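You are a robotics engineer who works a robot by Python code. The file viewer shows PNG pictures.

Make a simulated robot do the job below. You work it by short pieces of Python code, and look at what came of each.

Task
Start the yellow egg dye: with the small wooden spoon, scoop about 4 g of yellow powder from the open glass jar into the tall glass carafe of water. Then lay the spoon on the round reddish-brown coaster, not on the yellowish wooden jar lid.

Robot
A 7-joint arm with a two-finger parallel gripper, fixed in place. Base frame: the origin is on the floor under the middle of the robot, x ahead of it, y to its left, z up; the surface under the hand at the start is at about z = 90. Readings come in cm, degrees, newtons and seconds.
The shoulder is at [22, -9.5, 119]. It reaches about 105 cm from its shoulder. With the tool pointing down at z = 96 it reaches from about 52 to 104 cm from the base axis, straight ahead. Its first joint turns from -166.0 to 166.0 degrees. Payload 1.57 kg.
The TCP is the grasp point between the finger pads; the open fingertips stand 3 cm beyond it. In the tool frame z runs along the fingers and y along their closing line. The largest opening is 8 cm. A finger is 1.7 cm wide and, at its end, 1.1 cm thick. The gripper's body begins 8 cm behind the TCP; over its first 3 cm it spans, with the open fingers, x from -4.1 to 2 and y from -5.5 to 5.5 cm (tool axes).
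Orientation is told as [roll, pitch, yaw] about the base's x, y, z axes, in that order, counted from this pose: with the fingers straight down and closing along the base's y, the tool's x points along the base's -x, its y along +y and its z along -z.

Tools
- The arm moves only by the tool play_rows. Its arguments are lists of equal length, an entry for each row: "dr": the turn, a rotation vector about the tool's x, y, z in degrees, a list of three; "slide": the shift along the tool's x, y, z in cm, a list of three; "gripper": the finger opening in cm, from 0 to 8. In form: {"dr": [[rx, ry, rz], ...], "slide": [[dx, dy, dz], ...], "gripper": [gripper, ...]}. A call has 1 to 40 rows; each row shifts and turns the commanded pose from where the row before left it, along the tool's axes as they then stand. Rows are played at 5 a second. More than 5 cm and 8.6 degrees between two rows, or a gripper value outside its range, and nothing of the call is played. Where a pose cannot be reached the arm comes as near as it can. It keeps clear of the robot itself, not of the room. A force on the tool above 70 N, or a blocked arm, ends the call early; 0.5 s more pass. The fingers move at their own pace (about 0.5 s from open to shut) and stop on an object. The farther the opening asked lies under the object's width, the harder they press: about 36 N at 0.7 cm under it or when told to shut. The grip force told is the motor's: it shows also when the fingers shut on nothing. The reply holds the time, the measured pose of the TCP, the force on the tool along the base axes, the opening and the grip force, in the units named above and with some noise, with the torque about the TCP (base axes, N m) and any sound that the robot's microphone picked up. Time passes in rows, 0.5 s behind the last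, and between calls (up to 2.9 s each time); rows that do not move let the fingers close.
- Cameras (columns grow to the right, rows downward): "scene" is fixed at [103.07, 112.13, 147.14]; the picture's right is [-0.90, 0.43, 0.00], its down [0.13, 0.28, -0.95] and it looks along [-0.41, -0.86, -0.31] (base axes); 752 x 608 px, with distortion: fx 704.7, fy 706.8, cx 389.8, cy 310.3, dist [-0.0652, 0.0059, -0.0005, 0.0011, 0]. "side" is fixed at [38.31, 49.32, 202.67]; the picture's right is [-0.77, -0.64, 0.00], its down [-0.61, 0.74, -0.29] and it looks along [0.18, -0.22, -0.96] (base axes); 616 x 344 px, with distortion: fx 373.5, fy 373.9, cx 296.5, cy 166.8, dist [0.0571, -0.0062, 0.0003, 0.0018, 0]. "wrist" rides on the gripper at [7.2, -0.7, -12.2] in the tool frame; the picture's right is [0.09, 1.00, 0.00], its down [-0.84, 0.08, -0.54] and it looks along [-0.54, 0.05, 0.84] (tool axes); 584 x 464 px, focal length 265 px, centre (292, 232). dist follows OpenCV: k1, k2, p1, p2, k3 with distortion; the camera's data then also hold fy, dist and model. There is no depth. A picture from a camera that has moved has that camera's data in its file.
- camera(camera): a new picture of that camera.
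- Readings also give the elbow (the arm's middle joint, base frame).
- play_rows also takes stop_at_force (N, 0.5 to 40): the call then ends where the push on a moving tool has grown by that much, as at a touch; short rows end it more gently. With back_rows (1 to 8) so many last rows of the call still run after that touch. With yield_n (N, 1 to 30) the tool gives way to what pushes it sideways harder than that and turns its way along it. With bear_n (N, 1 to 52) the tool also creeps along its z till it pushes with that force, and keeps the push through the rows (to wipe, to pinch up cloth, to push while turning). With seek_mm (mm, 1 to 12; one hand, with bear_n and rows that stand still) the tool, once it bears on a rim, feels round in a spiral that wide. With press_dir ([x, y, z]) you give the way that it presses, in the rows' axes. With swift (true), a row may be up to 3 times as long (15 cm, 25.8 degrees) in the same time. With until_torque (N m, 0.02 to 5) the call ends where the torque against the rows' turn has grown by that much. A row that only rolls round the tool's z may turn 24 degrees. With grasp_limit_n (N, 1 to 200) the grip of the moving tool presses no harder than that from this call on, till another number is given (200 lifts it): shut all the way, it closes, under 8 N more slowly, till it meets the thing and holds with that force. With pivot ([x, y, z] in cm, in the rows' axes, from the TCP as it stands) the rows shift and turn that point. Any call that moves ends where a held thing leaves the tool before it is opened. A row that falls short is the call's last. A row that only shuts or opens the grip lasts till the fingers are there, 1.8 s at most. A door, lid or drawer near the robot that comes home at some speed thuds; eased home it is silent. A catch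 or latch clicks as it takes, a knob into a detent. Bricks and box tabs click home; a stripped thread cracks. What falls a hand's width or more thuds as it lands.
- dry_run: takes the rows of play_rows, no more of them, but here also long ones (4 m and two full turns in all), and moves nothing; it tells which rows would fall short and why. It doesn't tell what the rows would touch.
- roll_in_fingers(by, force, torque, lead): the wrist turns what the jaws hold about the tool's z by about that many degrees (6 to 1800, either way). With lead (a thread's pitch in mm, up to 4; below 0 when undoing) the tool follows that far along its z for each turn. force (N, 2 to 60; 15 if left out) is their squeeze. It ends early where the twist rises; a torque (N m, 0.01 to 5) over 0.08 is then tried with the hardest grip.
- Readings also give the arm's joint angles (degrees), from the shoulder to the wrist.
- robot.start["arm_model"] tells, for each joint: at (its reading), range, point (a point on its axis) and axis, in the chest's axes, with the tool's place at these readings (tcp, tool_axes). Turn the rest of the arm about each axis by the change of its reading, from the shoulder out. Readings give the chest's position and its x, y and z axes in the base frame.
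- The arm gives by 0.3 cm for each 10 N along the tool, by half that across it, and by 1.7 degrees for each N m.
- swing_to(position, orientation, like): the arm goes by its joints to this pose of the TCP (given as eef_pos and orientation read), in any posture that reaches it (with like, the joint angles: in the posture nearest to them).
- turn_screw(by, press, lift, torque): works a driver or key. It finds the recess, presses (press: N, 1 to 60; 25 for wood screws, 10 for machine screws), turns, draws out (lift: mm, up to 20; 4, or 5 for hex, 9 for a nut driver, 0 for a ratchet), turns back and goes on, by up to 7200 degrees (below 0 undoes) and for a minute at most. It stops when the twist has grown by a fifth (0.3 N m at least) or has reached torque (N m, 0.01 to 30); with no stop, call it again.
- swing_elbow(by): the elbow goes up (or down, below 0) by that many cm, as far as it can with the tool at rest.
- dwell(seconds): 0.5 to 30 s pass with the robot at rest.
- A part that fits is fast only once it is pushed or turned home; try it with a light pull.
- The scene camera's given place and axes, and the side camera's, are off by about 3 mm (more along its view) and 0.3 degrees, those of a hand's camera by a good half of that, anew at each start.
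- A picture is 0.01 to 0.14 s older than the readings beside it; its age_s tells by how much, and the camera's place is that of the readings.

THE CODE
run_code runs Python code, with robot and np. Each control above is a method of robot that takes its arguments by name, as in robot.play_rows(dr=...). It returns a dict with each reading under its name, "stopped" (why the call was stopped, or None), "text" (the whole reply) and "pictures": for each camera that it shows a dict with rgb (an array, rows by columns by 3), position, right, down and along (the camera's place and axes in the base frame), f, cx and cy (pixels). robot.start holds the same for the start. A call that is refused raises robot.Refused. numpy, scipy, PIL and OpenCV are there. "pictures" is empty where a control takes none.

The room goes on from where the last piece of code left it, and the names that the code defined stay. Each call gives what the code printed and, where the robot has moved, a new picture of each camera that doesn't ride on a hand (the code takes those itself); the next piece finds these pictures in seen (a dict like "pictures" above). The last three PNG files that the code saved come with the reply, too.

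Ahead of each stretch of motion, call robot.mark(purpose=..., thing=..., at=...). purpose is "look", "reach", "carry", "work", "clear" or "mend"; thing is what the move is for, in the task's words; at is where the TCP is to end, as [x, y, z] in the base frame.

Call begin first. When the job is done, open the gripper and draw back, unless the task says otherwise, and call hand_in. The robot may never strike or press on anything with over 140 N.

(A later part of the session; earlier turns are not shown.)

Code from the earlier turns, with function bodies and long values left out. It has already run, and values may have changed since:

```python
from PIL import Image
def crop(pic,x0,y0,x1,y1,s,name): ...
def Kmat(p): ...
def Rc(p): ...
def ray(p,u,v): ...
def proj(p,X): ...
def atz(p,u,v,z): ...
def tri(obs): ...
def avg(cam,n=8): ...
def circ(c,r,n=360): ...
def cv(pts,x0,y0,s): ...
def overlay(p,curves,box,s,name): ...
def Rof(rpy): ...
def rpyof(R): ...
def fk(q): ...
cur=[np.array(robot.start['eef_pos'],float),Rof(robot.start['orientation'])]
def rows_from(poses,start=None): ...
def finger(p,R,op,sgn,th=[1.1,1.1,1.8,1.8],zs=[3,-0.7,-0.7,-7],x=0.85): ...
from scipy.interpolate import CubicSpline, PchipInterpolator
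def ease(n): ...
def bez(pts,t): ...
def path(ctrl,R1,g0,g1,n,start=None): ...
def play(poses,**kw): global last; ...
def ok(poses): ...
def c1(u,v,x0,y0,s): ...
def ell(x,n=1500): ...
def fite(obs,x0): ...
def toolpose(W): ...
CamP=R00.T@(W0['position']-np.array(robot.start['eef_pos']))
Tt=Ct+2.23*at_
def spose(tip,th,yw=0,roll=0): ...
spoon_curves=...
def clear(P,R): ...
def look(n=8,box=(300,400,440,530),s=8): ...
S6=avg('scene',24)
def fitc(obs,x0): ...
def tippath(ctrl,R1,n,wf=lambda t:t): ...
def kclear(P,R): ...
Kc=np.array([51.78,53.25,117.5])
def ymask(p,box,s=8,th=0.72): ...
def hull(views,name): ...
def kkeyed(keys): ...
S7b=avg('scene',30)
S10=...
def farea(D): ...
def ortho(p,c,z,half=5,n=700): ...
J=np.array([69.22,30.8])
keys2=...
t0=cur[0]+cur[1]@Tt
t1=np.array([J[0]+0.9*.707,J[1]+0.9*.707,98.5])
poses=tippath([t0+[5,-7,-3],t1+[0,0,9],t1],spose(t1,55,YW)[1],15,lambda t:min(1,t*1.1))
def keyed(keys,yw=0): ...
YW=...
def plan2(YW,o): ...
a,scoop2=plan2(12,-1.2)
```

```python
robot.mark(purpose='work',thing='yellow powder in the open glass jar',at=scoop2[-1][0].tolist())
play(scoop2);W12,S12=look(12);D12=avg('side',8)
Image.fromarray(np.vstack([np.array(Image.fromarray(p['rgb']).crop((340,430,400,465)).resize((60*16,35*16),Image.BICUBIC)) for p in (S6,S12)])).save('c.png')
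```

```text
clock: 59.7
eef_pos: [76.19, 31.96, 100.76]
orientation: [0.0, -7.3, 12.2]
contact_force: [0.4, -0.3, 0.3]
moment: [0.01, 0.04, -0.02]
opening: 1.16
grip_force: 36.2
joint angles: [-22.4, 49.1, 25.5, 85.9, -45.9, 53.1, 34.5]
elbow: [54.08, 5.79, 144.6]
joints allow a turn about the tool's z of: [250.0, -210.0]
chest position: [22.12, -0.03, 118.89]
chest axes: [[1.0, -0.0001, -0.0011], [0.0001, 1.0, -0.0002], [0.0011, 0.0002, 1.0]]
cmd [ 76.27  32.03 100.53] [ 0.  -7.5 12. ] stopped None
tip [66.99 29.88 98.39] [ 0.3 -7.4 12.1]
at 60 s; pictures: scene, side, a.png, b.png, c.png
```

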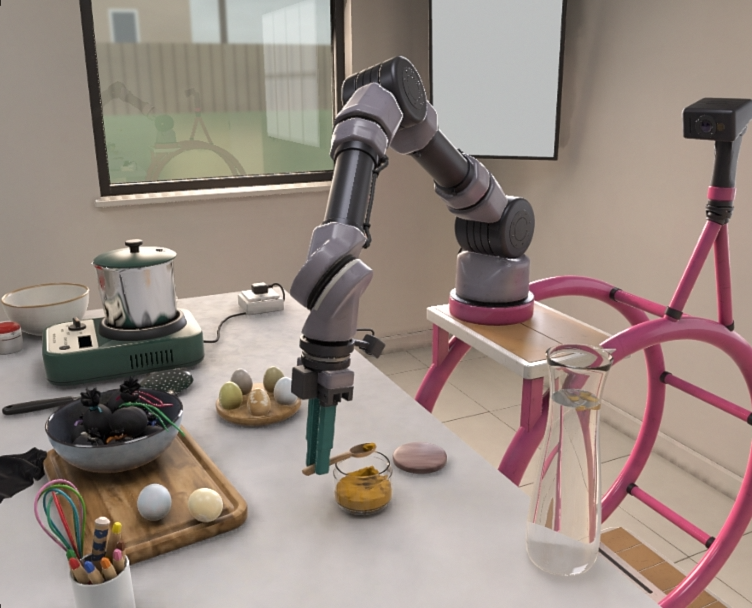

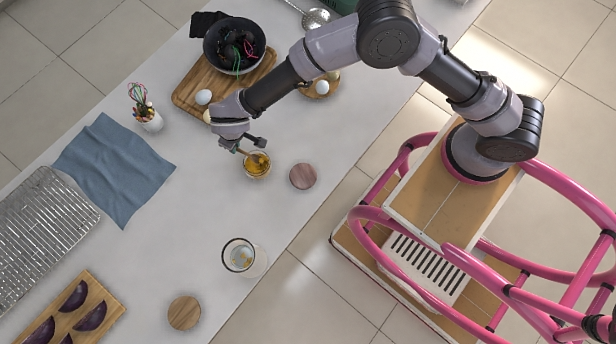

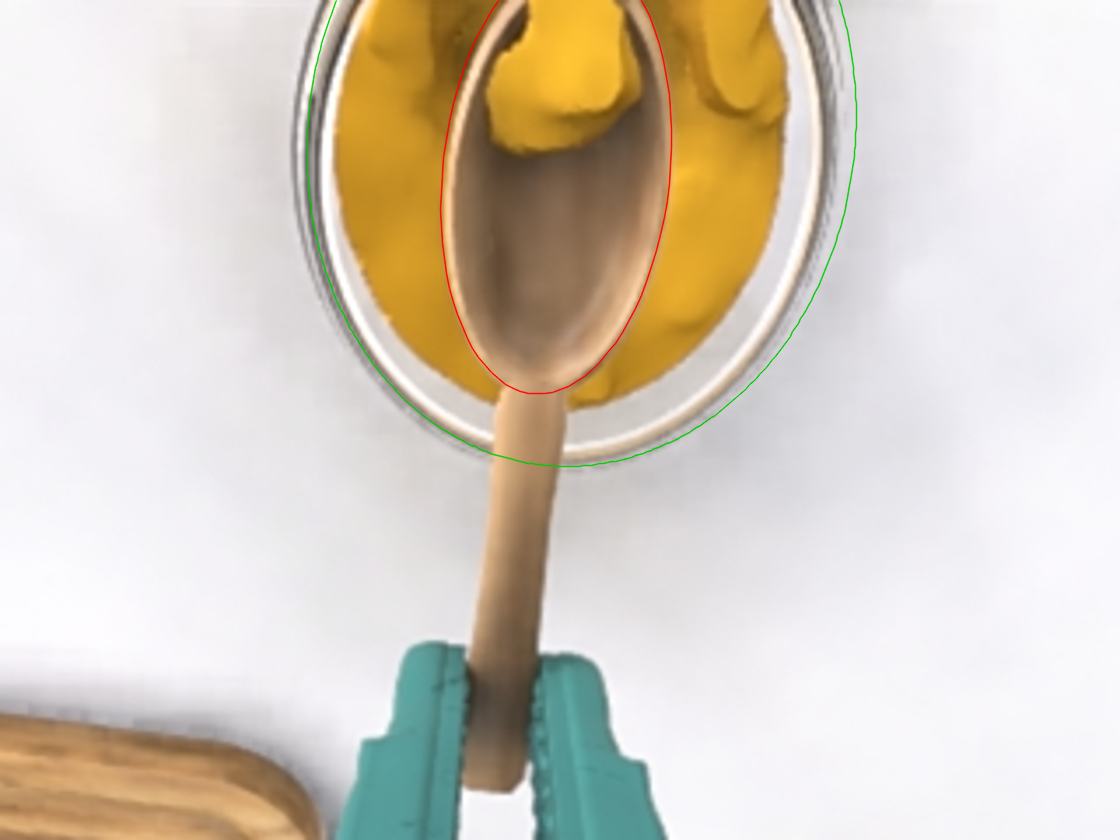

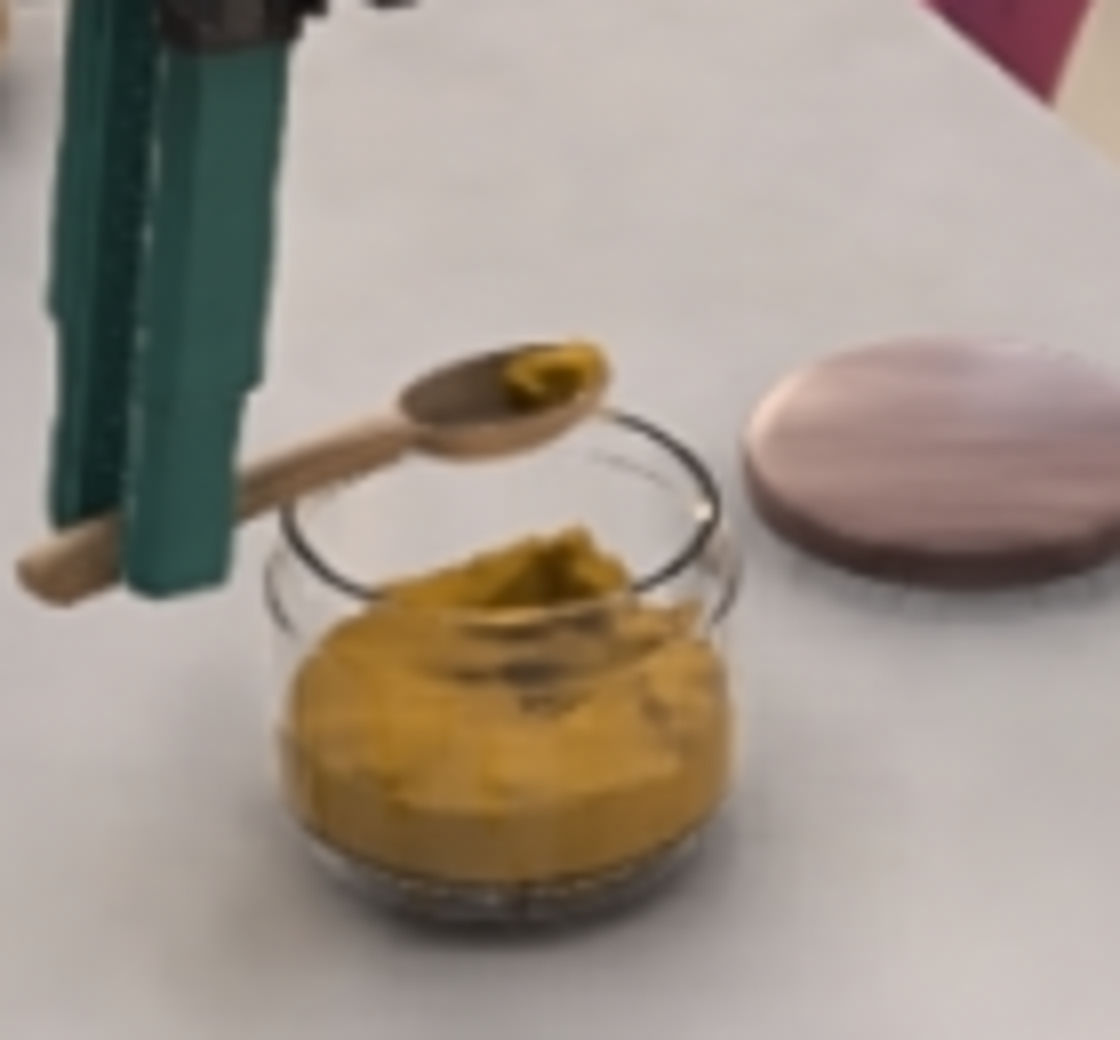

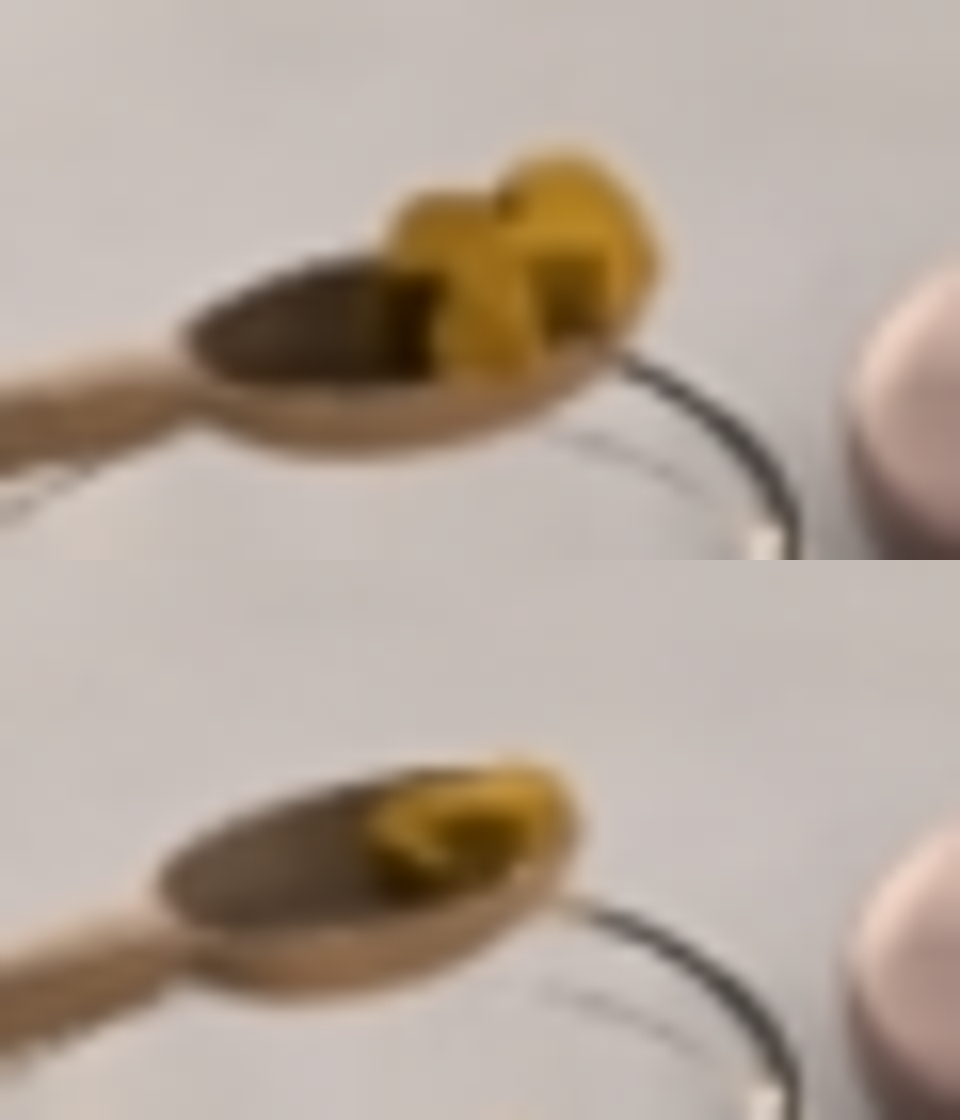

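```python
t0=cur[0]+cur[1]@Tt;t1=np.array([Kc[0]-1.28,Kc[1],119.8])
poses=tippath([t0+[0,0,13],t1+[7,-11,2],t1+[2,-3,1.2],t1],spose(t1,-2,0,0)[1],24)
pour=kkeyed([(0,-1.28,119.8,-2,0),(1,-1.25,119.75,0,0),(7,-0.5,117.7,32,0),(13,0.3,116.4,66,0),(19,0.6,116.1,93,0),(20,0.6,116.1,95,0)])
if ok(poses+pour[1::2]) and min(kclear(P,R) for P,R,g in poses+pour)>1:
    robot.mark(purpose='carry',thing='spoonful of yellow powder to the tall glass carafe',at=poses[-1][0].tolist())
    play(poses)
    W13=avg('wrist');S13=avg('scene',16);D13=avg('side',8)
    crop(W13,210,0,400,130,6,'a.png');crop(S13,535,310,625,420,10,'b.png')
    hull([(W13,toolpose(W13),(265,0,365,120),np.array([0,0]),0.7),(S13,toolpose(W13),(553,318,603,352),np.array([1.5,0]),0.62),(S12,toolpose(W12),(343,433,388,463),np.array([1.5,0]),0.6)],'c.png')
```

```text
clock: 65.0
eef_pos: [60.04, 53.38, 121.99]
orientation: [0.0, -5.3, 0.4]
contact_force: [-0.1, -0.1, 0.1]
moment: [0.03, -0.04, 0.02]
opening: 1.16
grip_force: 35.8
joint angles: [-50.0, 46.4, 23.1, 54.6, -50.6, 95.5, 40.4]
elbow: [42.69, 17.52, 146.29]
joints allow a turn about the tool's z of: [140.0, -220.0]
chest position: [22.02, 0.1, 118.98]
chest axes: [[1.0, 0.0, -0.0009], [0.0, 1.0, -0.0007], [0.0009, 0.0007, 1.0]]
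cmd [ 60.03  53.35 121.8 ] [ 0.  -5.5  0. ] stopped None
hull ml 1.58 above rim 0.91 extent [(np.float64(-0.24), np.float64(2.46)), (np.float64(-1.64), np.float64(0.82)), (np.float64(-0.56), np.float64(2.14))]
at 65 s; pictures: scene, side, a.png, b.png, c.png
```

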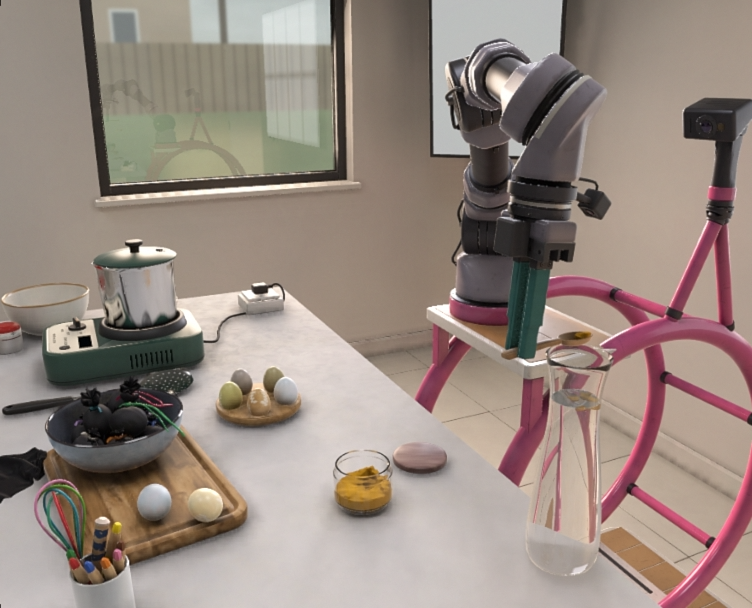

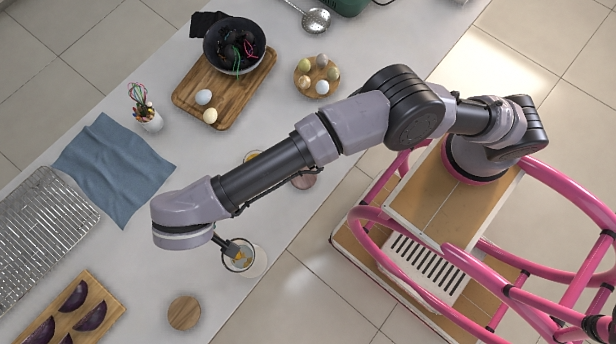

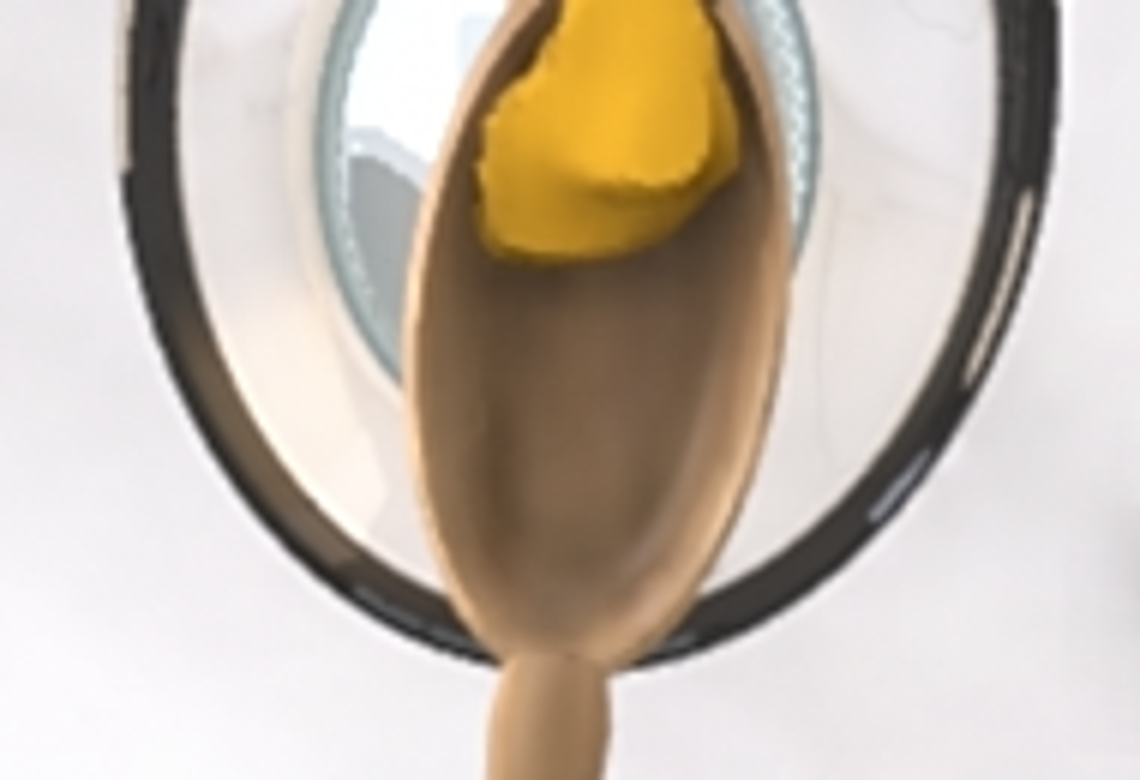

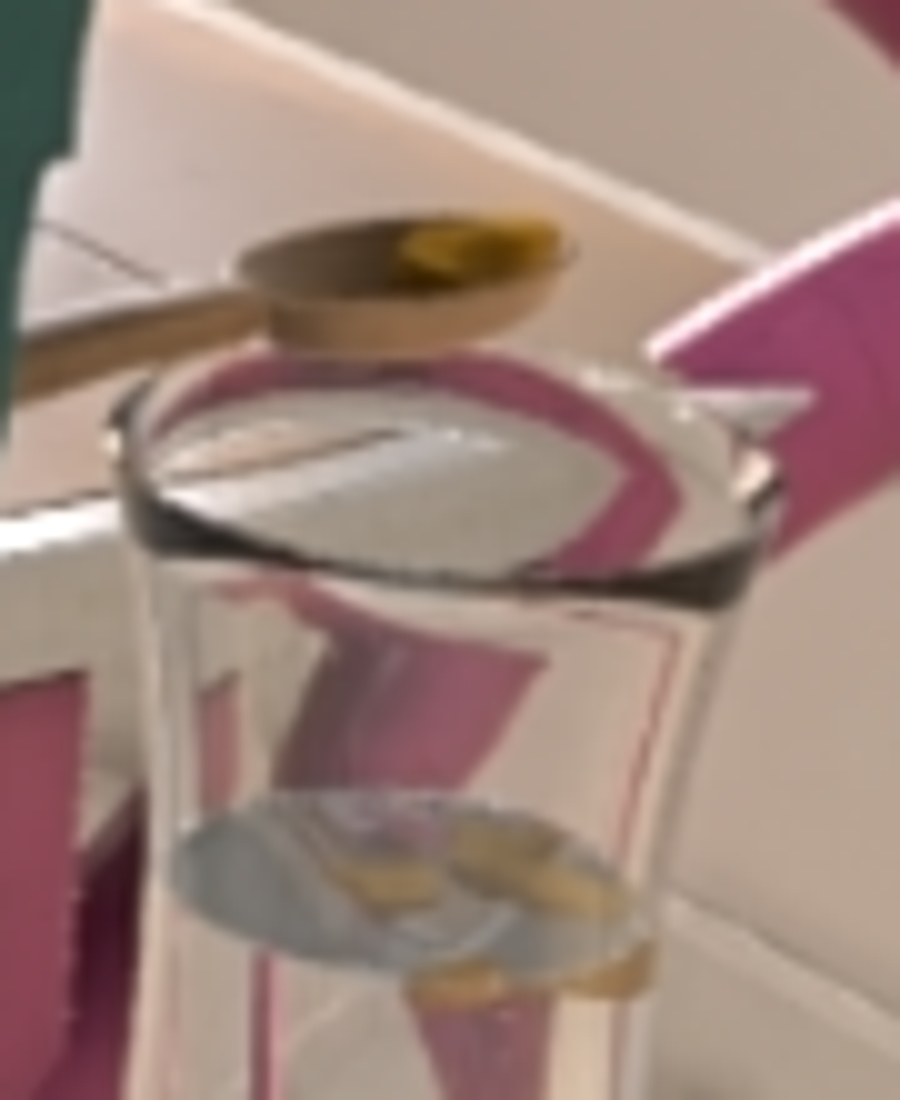

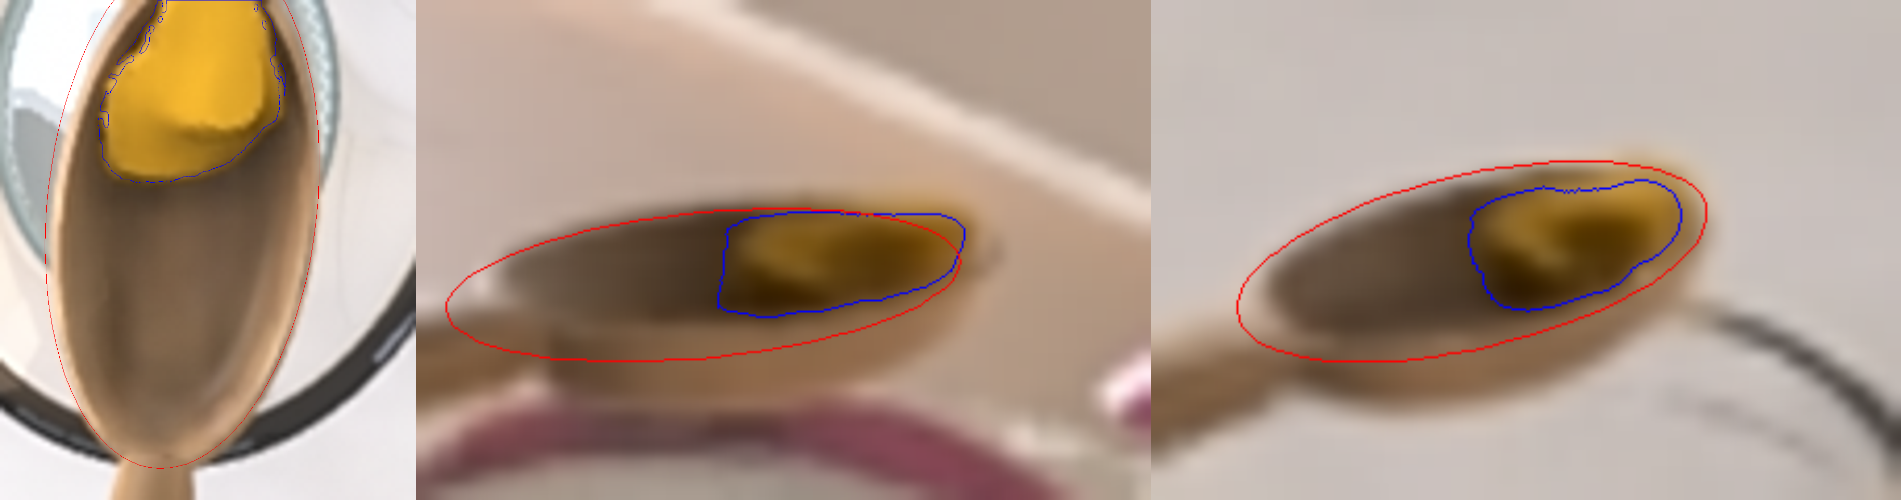

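```python
robot.mark(purpose='work',thing='yellow powder into the tall glass carafe',at=pour[-1][0].tolist())
play(pour)
W14=avg('wrist',2);S14=avg('scene',20)
crop(W14,150,0,470,240,3,'a.png');crop(S14,535,310,625,420,10,'b.png')
for p in [S7b,S10,S13,S14]:
    im=p['rgb'].astype(float).mean(2)
    print(np.round(im[386:414,556:559].mean(1)).astype(int))
```

```text
clock: 69.4
eef_pos: [49.17, 53.27, 125.4]
orientation: [-179.6, -77.8, 179.9]
contact_force: [-0.1, -0.8, -1.5]
moment: [0.0, 0.03, -0.02]
opening: 1.16
grip_force: 36.4
joint angles: [-96.8, 46.6, -17.0, 92.2, -126.8, 104.6, 105.9]
elbow: [18.89, 24.51, 146.02]
joints allow a turn about the tool's z of: [90.0, -280.0]
chest position: [21.98, 0.11, 118.99]
chest axes: [[1.0, 0.0, -0.0006], [0.0, 1.0, -0.0009], [0.0006, 0.0009, 1.0]]
cmd [ 49.23  53.35 125.32] [180.  -77.5 180. ] stopped None
[122 123 124 124 125 124 128 135 109 105 111 113 114 114 115 115 114 113
 116 135 158 163 162 162 161 162 162 162]
[123 124 124 125 126 118 108 107 111 113 114 114 114 114 113 112 123 149
 163 163 162 162 162 161 162 162 163 163]
[123 123 123 126 128 118 107 107 111 113 114 114 114 114 113 112 124 149
 163 163 162 162 162 161 162 162 162 163]
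[120 119 120 123 127 118 108 107 111 113 114 114 114 114 113 112 124 149
 164 163 163 162 162 161 162 162 163 163]
at 70 s; pictures: scene, side, a.png, b.png
```

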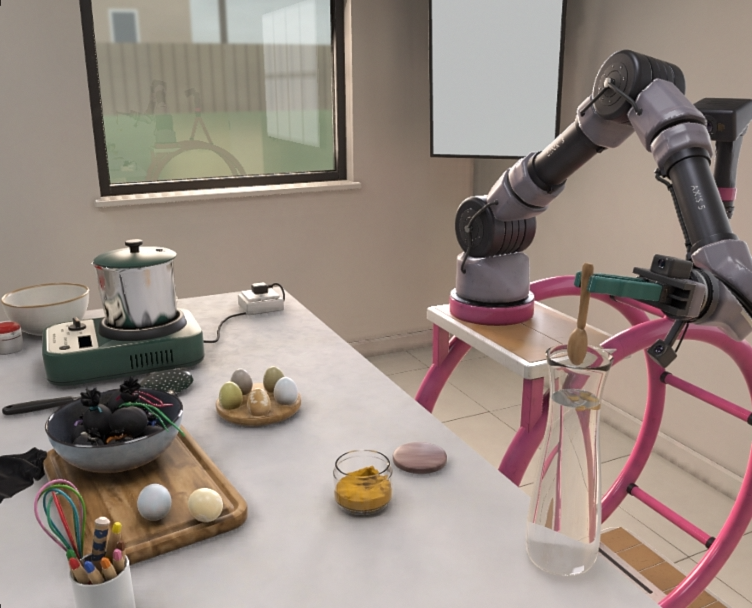

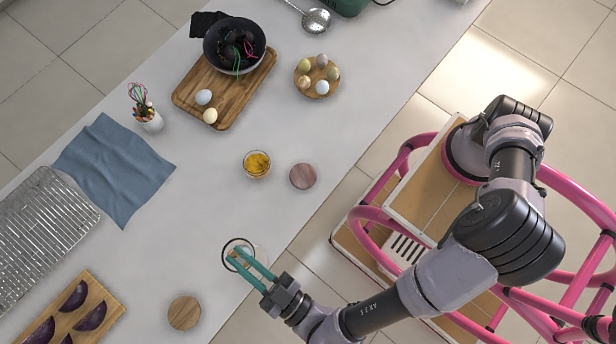

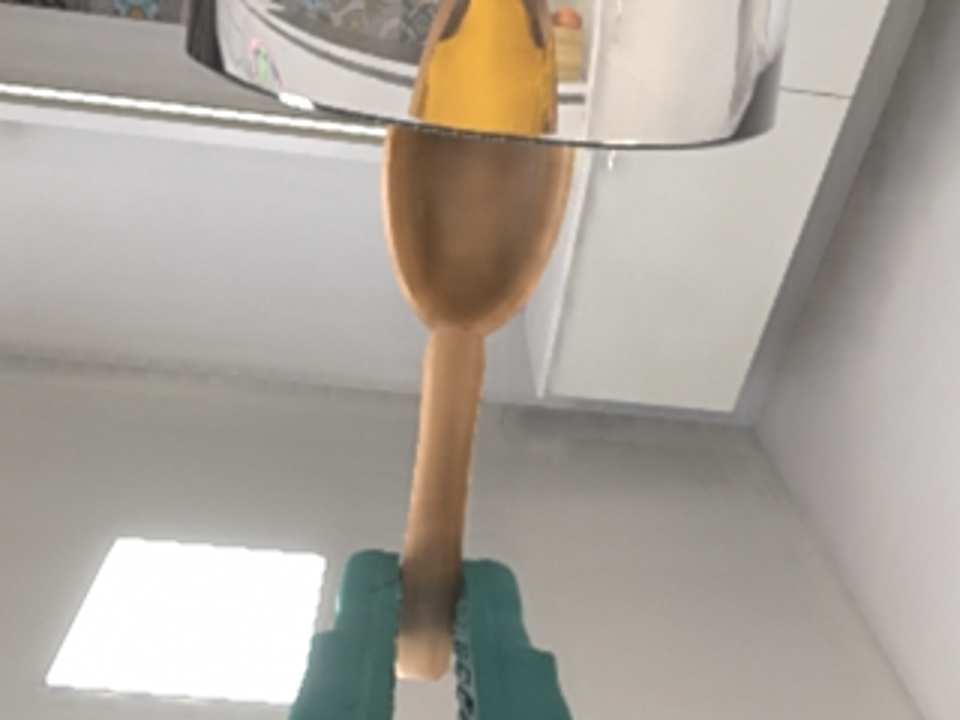

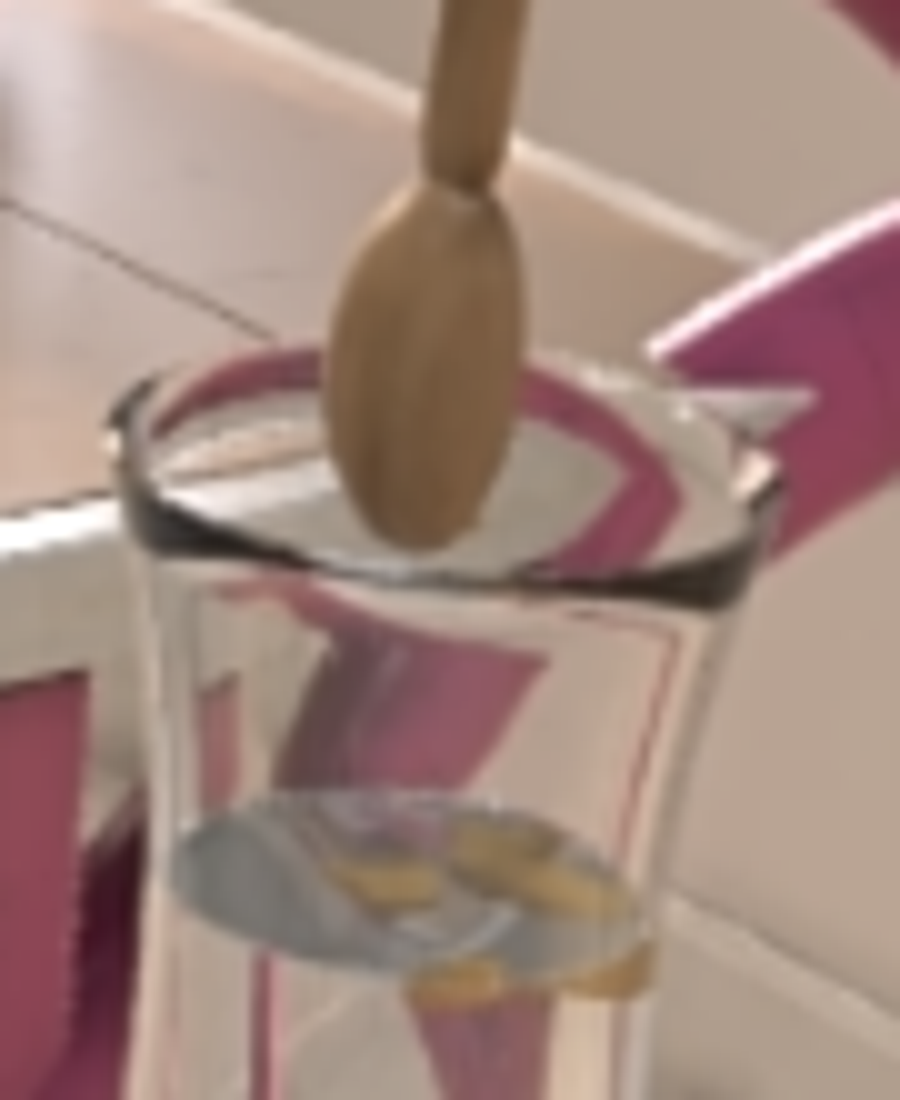

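```python
more=kkeyed([(0,0.6,116.1,95,0),(1,0.62,116.05,99,0),(2,0.7,115.95,107,0),(3,0.8,115.85,115,0),(4,0.9,115.8,122,0)])
print([kclear(P,R) for P,R,g in more],[(P+R@CamP).round(1) for P,R,g in more])
if ok(more):
    robot.mark(purpose='work',thing='yellow powder into the tall glass carafe',at=more[-1][0].tolist())
    play(more)
    W15=avg('wrist',2);S15=avg('scene',20)
    crop(W15,150,0,470,240,3,'a.png');crop(S15,535,310,625,420,10,'b.png')
    for p in [S7b,S14,S15]:
        im=p['rgb'].astype(float).mean(2)
        print(np.round(im[386:414,556:559].mean(1)).astype(int))
```

```text
[np.float64(2.3), np.float64(2.3), np.float64(2.3), np.float64(2.3)] [array([ 39. ,  52.6, 114.6]), array([ 39.4,  52.6, 112.7]), array([ 40.1,  52.6, 110.8]), array([ 40.9,  52.6, 109.3])]
clock: 71.2
eef_pos: [45.62, 53.44, 122.85]
orientation: [179.6, -50.8, -179.7]
contact_force: [0.6, 0.0, -0.8]
moment: [0.02, -0.01, -0.01]
opening: 1.16
grip_force: 36.3
joint angles: [-106.2, 63.3, -33.4, 89.7, -137.2, 121.8, 106.7]
elbow: [13.01, 29.76, 135.42]
joints allow a turn about the tool's z of: [80.0, -290.0]
chest position: [21.98, 0.13, 118.99]
chest axes: [[1.0, 0.0, -0.0006], [0.0, 1.0, -0.001], [0.0006, 0.001, 1.0]]
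cmd [ 45.69  53.35 122.58] [180.  -50.5 180. ] stopped None
[122 123 124 124 125 124 128 135 109 105 111 113 114 114 115 115 114 113
 116 135 158 163 162 162 161 162 162 162]
[120 119 120 123 127 118 108 107 111 113 114 114 114 114 113 112 124 149
 164 163 163 162 162 161 162 162 163 163]
[120 119 120 122 133 126 108 109 113 114 114 115 115 115 113 114 130 155
 164 163 162 162 162 161 162 162 163 163]
at 72 s; pictures: scene, side, a.png, b.png
```

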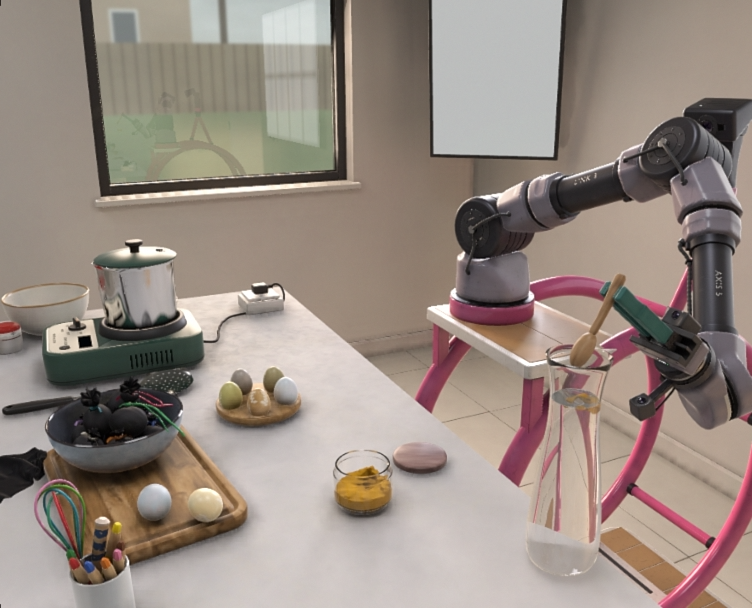

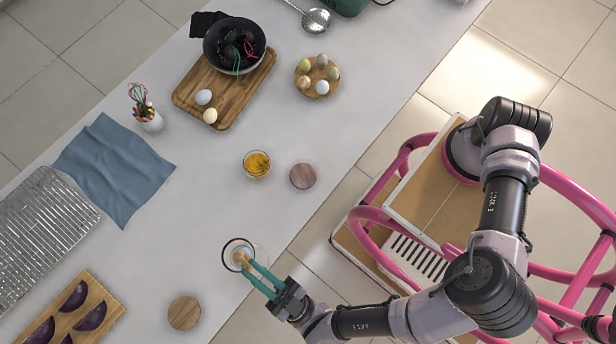

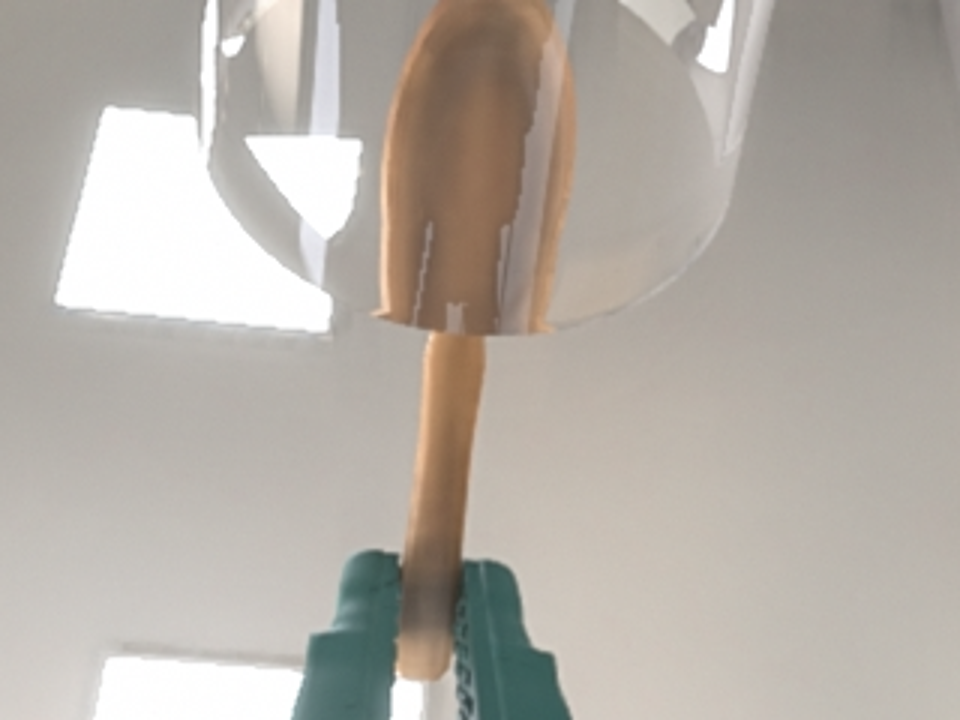

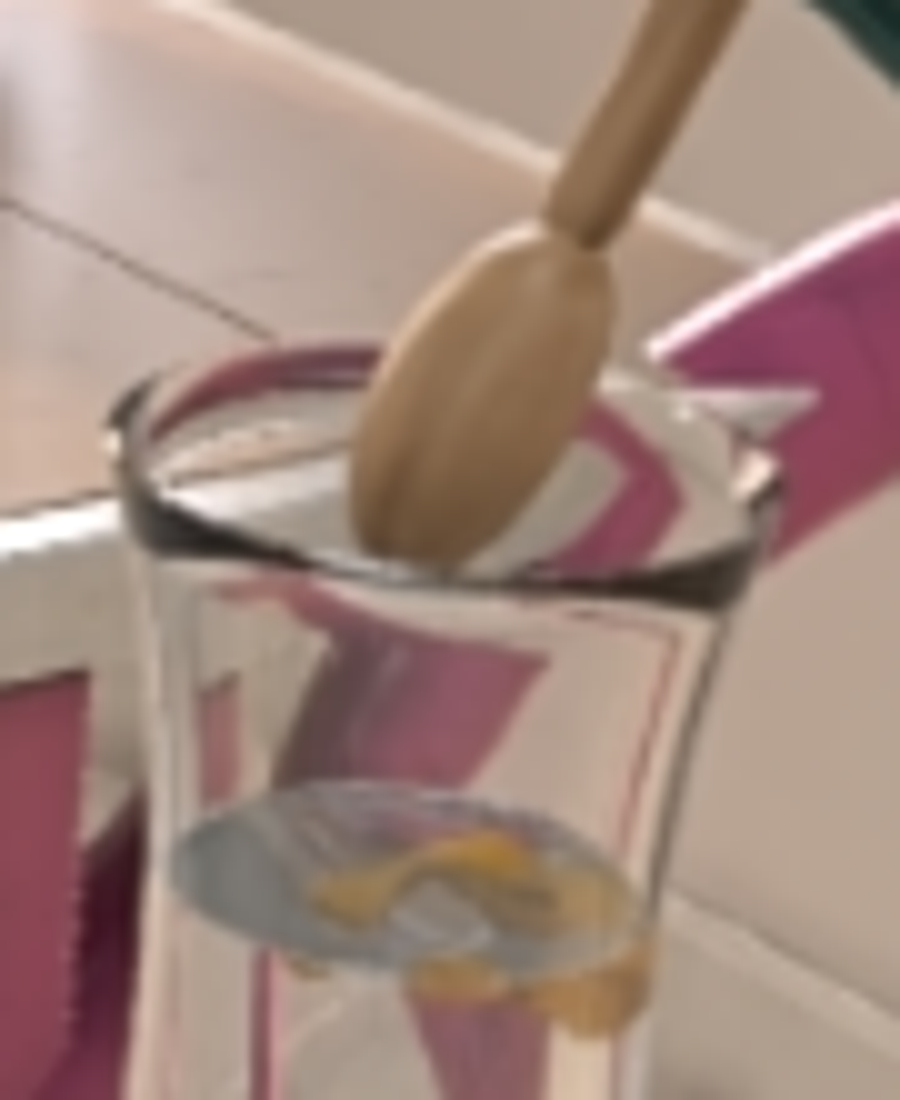

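```python
k=np.array([(0,Kc[0]+0.9,Kc[1],115.8,122),(1,Kc[0]+0.88,Kc[1],115.95,118),(7,Kc[0]+0.3,Kc[1]-0.1,118.8,74),(12,Kc[0]-0.8,Kc[1]-1.8,120.6,37),(17,49.7,48.3,121,1),(19,49.4,47.7,121,-5)])
f=PchipInterpolator(k[:,0],k[:,1:]);poses=[(*spose(v[:3],v[3]),0) for v in f(np.arange(1,20))]
print([kclear(P,R) for P,R,g in poses],np.abs(np.diff(f(np.arange(20))[:,3])).max())
if ok(poses) and min(kclear(P,R) for P,R,g in poses)>1.5:
    robot.mark(purpose='carry',thing='small wooden spoon out of the carafe',at=poses[-1][0].tolist())
    play(poses)
    W16=avg('wrist',10);S16=avg('scene',16);D16=avg('side',24)
    crop(W16,280,0,460,130,7,'a.png');crop(D16,220,235,260,275,24,'b.png');crop(S16,545,383,607,418,18,'c.png')
    d,s_=farea(D16);print(s_,d.max(),s_/95*0.237**2)
```

```text
[np.float64(2.3), np.float64(2.3), np.float64(2.3), np.float64(2.4), np.float64(2.6), np.float64(2.8), np.float64(3.0), np.float64(3.2), np.float64(3.4), np.float64(3.4), np.float64(3.4), np.float64(3.3), np.float64(3.1), np.float64(3.0), np.float64(2.9), np.float64(2.8), np.float64(2.8), np.float64(2.8), np.float64(2.8)] 8.2318904109589
clock: 76.5
eef_pos: [58.95, 47.93, 122.59]
orientation: [0.0, -2.4, 0.2]
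contact_force: [-0.2, 0.0, -0.1]
moment: [0.0, -0.01, -0.03]
opening: 1.16
grip_force: 36.2
joint angles: [-44.9, 38.3, 23.3, 68.5, -43.3, 89.2, 41.2]
elbow: [41.87, 12.77, 150.84]
joints allow a turn about the tool's z of: [220.0, -220.0]
chest position: [22.02, 0.08, 118.98]
chest axes: [[1.0, 0.0, -0.0009], [0.0, 1.0, -0.0006], [0.0009, 0.0006, 1.0]]
cmd [ 59.02  47.8  122.5 ] [ 0.  -2.5  0. ] stopped None
10007.0 119.0 5.916665084210526
at 77 s; pictures: scene, side, a.png, b.png, c.png
```

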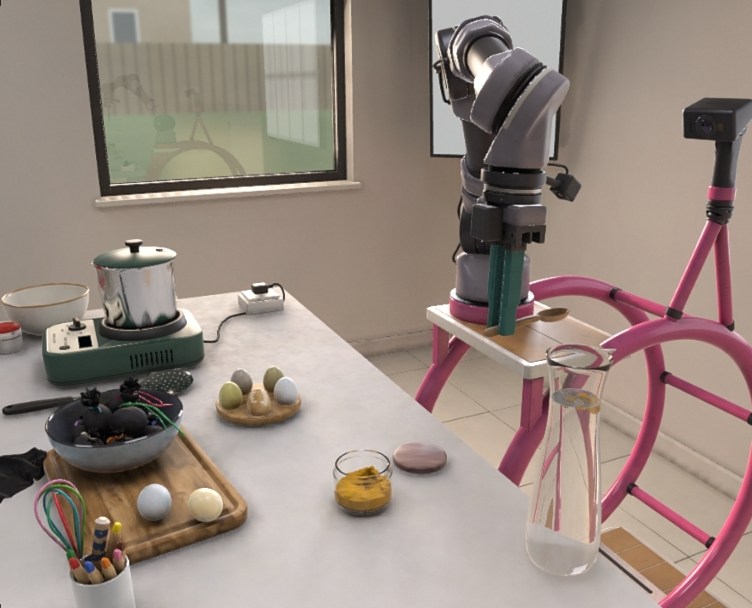

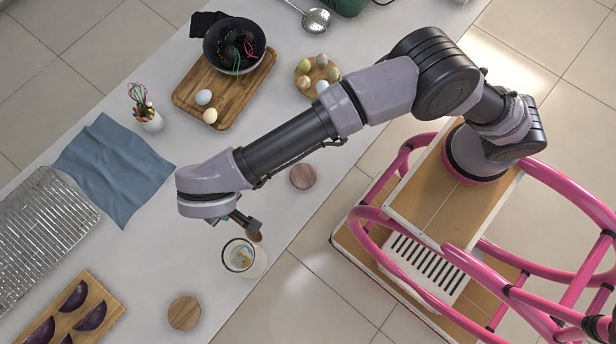

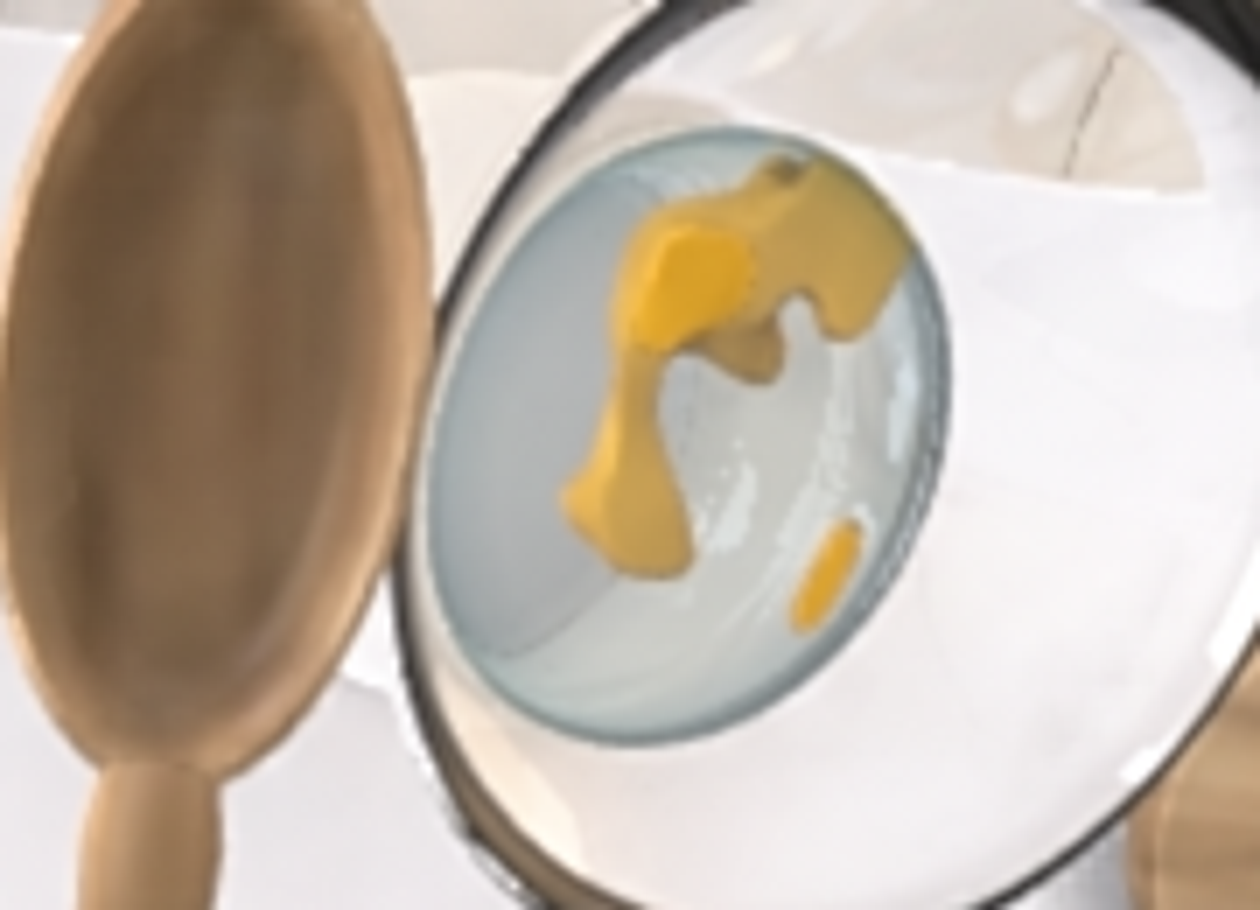

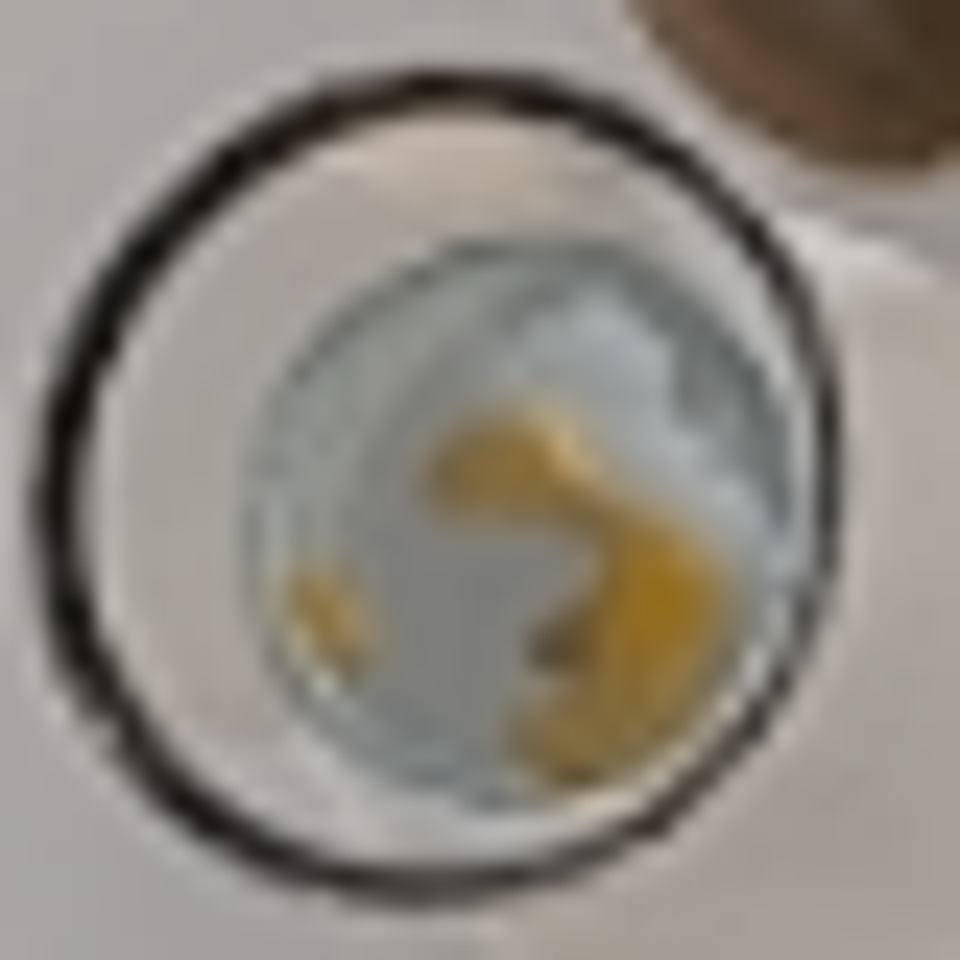

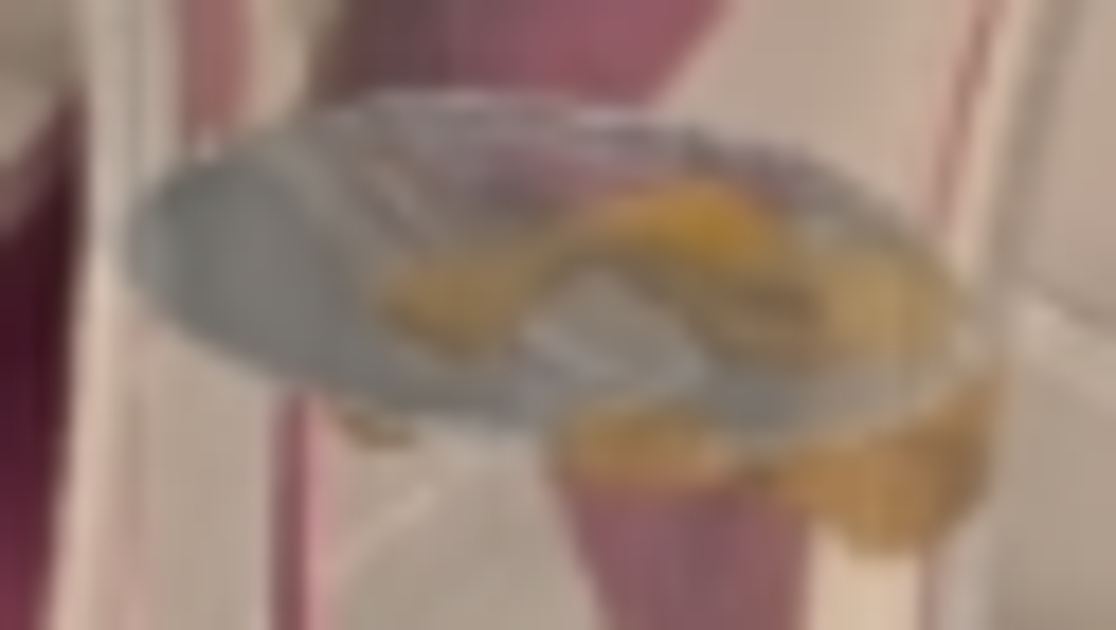

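```python
Co=np.array([56.5,24.0,91.05])
t0=cur[0]+cur[1]@Tt;t1=np.array([Co[0]-5.0,Co[1],94.3]);Pend,Rend=spose([Co[0]-5.0,Co[1],92.05],-2.5)
poses=tippath([t0+[0.5,-14,-1],t1+[0,1,13],t1],Rend,17)
print([kclear(P,R) for P,R,g in poses])
if ok(poses+[(Pend,Rend,0)]):
    robot.mark(purpose='carry',thing='small wooden spoon to the round reddish-brown coaster',at=Pend.tolist())
    play(poses)
    W17=avg('wrist',6);S17=avg('scene',8);p,R=toolpose(W17);print(p,p+R@Tt)
    cs=[circ(Co,4.27),circ(Co-[0,0,1.05],4.27)]
    overlay(W17,cs,(150,0,470,240),3.5,'a.png');overlay(S17,cs+spoon_curves(p,R),(350,390,470,490),9,'b.png')
```

```text
[np.float64(2.9), np.float64(3.5), np.float64(4.7), np.float64(6.5), np.float64(8.7), np.float64(11.2), np.float64(14.0), np.float64(16.7), np.float64(19.0), np.float64(20.5), np.float64(21.7), np.float64(22.4), np.float64(22.9), np.float64(23.1), np.float64(23.2), np.float64(23.2), np.float64(23.2)]
clock: 80.3
eef_pos: [60.98, 24.06, 96.41]
orientation: [-0.1, -4.7, 0.4]
contact_force: [-0.5, 1.0, -0.5]
moment: [0.01, -0.03, -0.03]
opening: 1.16
grip_force: 36.5
joint angles: [-30.7, 37.3, 14.4, 117.1, -36.1, 29.6, 59.9]
elbow: [46.8, 6.42, 151.33]
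joints allow a turn about the tool's z of: [250.0, -250.0]
chest position: [22.05, 0.01, 118.91]
chest axes: [[1.0, 0.0, -0.0009], [0.0, 1.0, -0.0002], [0.0009, 0.0002, 1.0]]
cmd [61.05 24.1  96.22] [ 0. -5.  0.] stopped None
[61.0308004  24.05605236 96.42343949] [51.4754034  23.91785126 94.53386811]
at 80 s; pictures: scene, side, a.png, b.png
```

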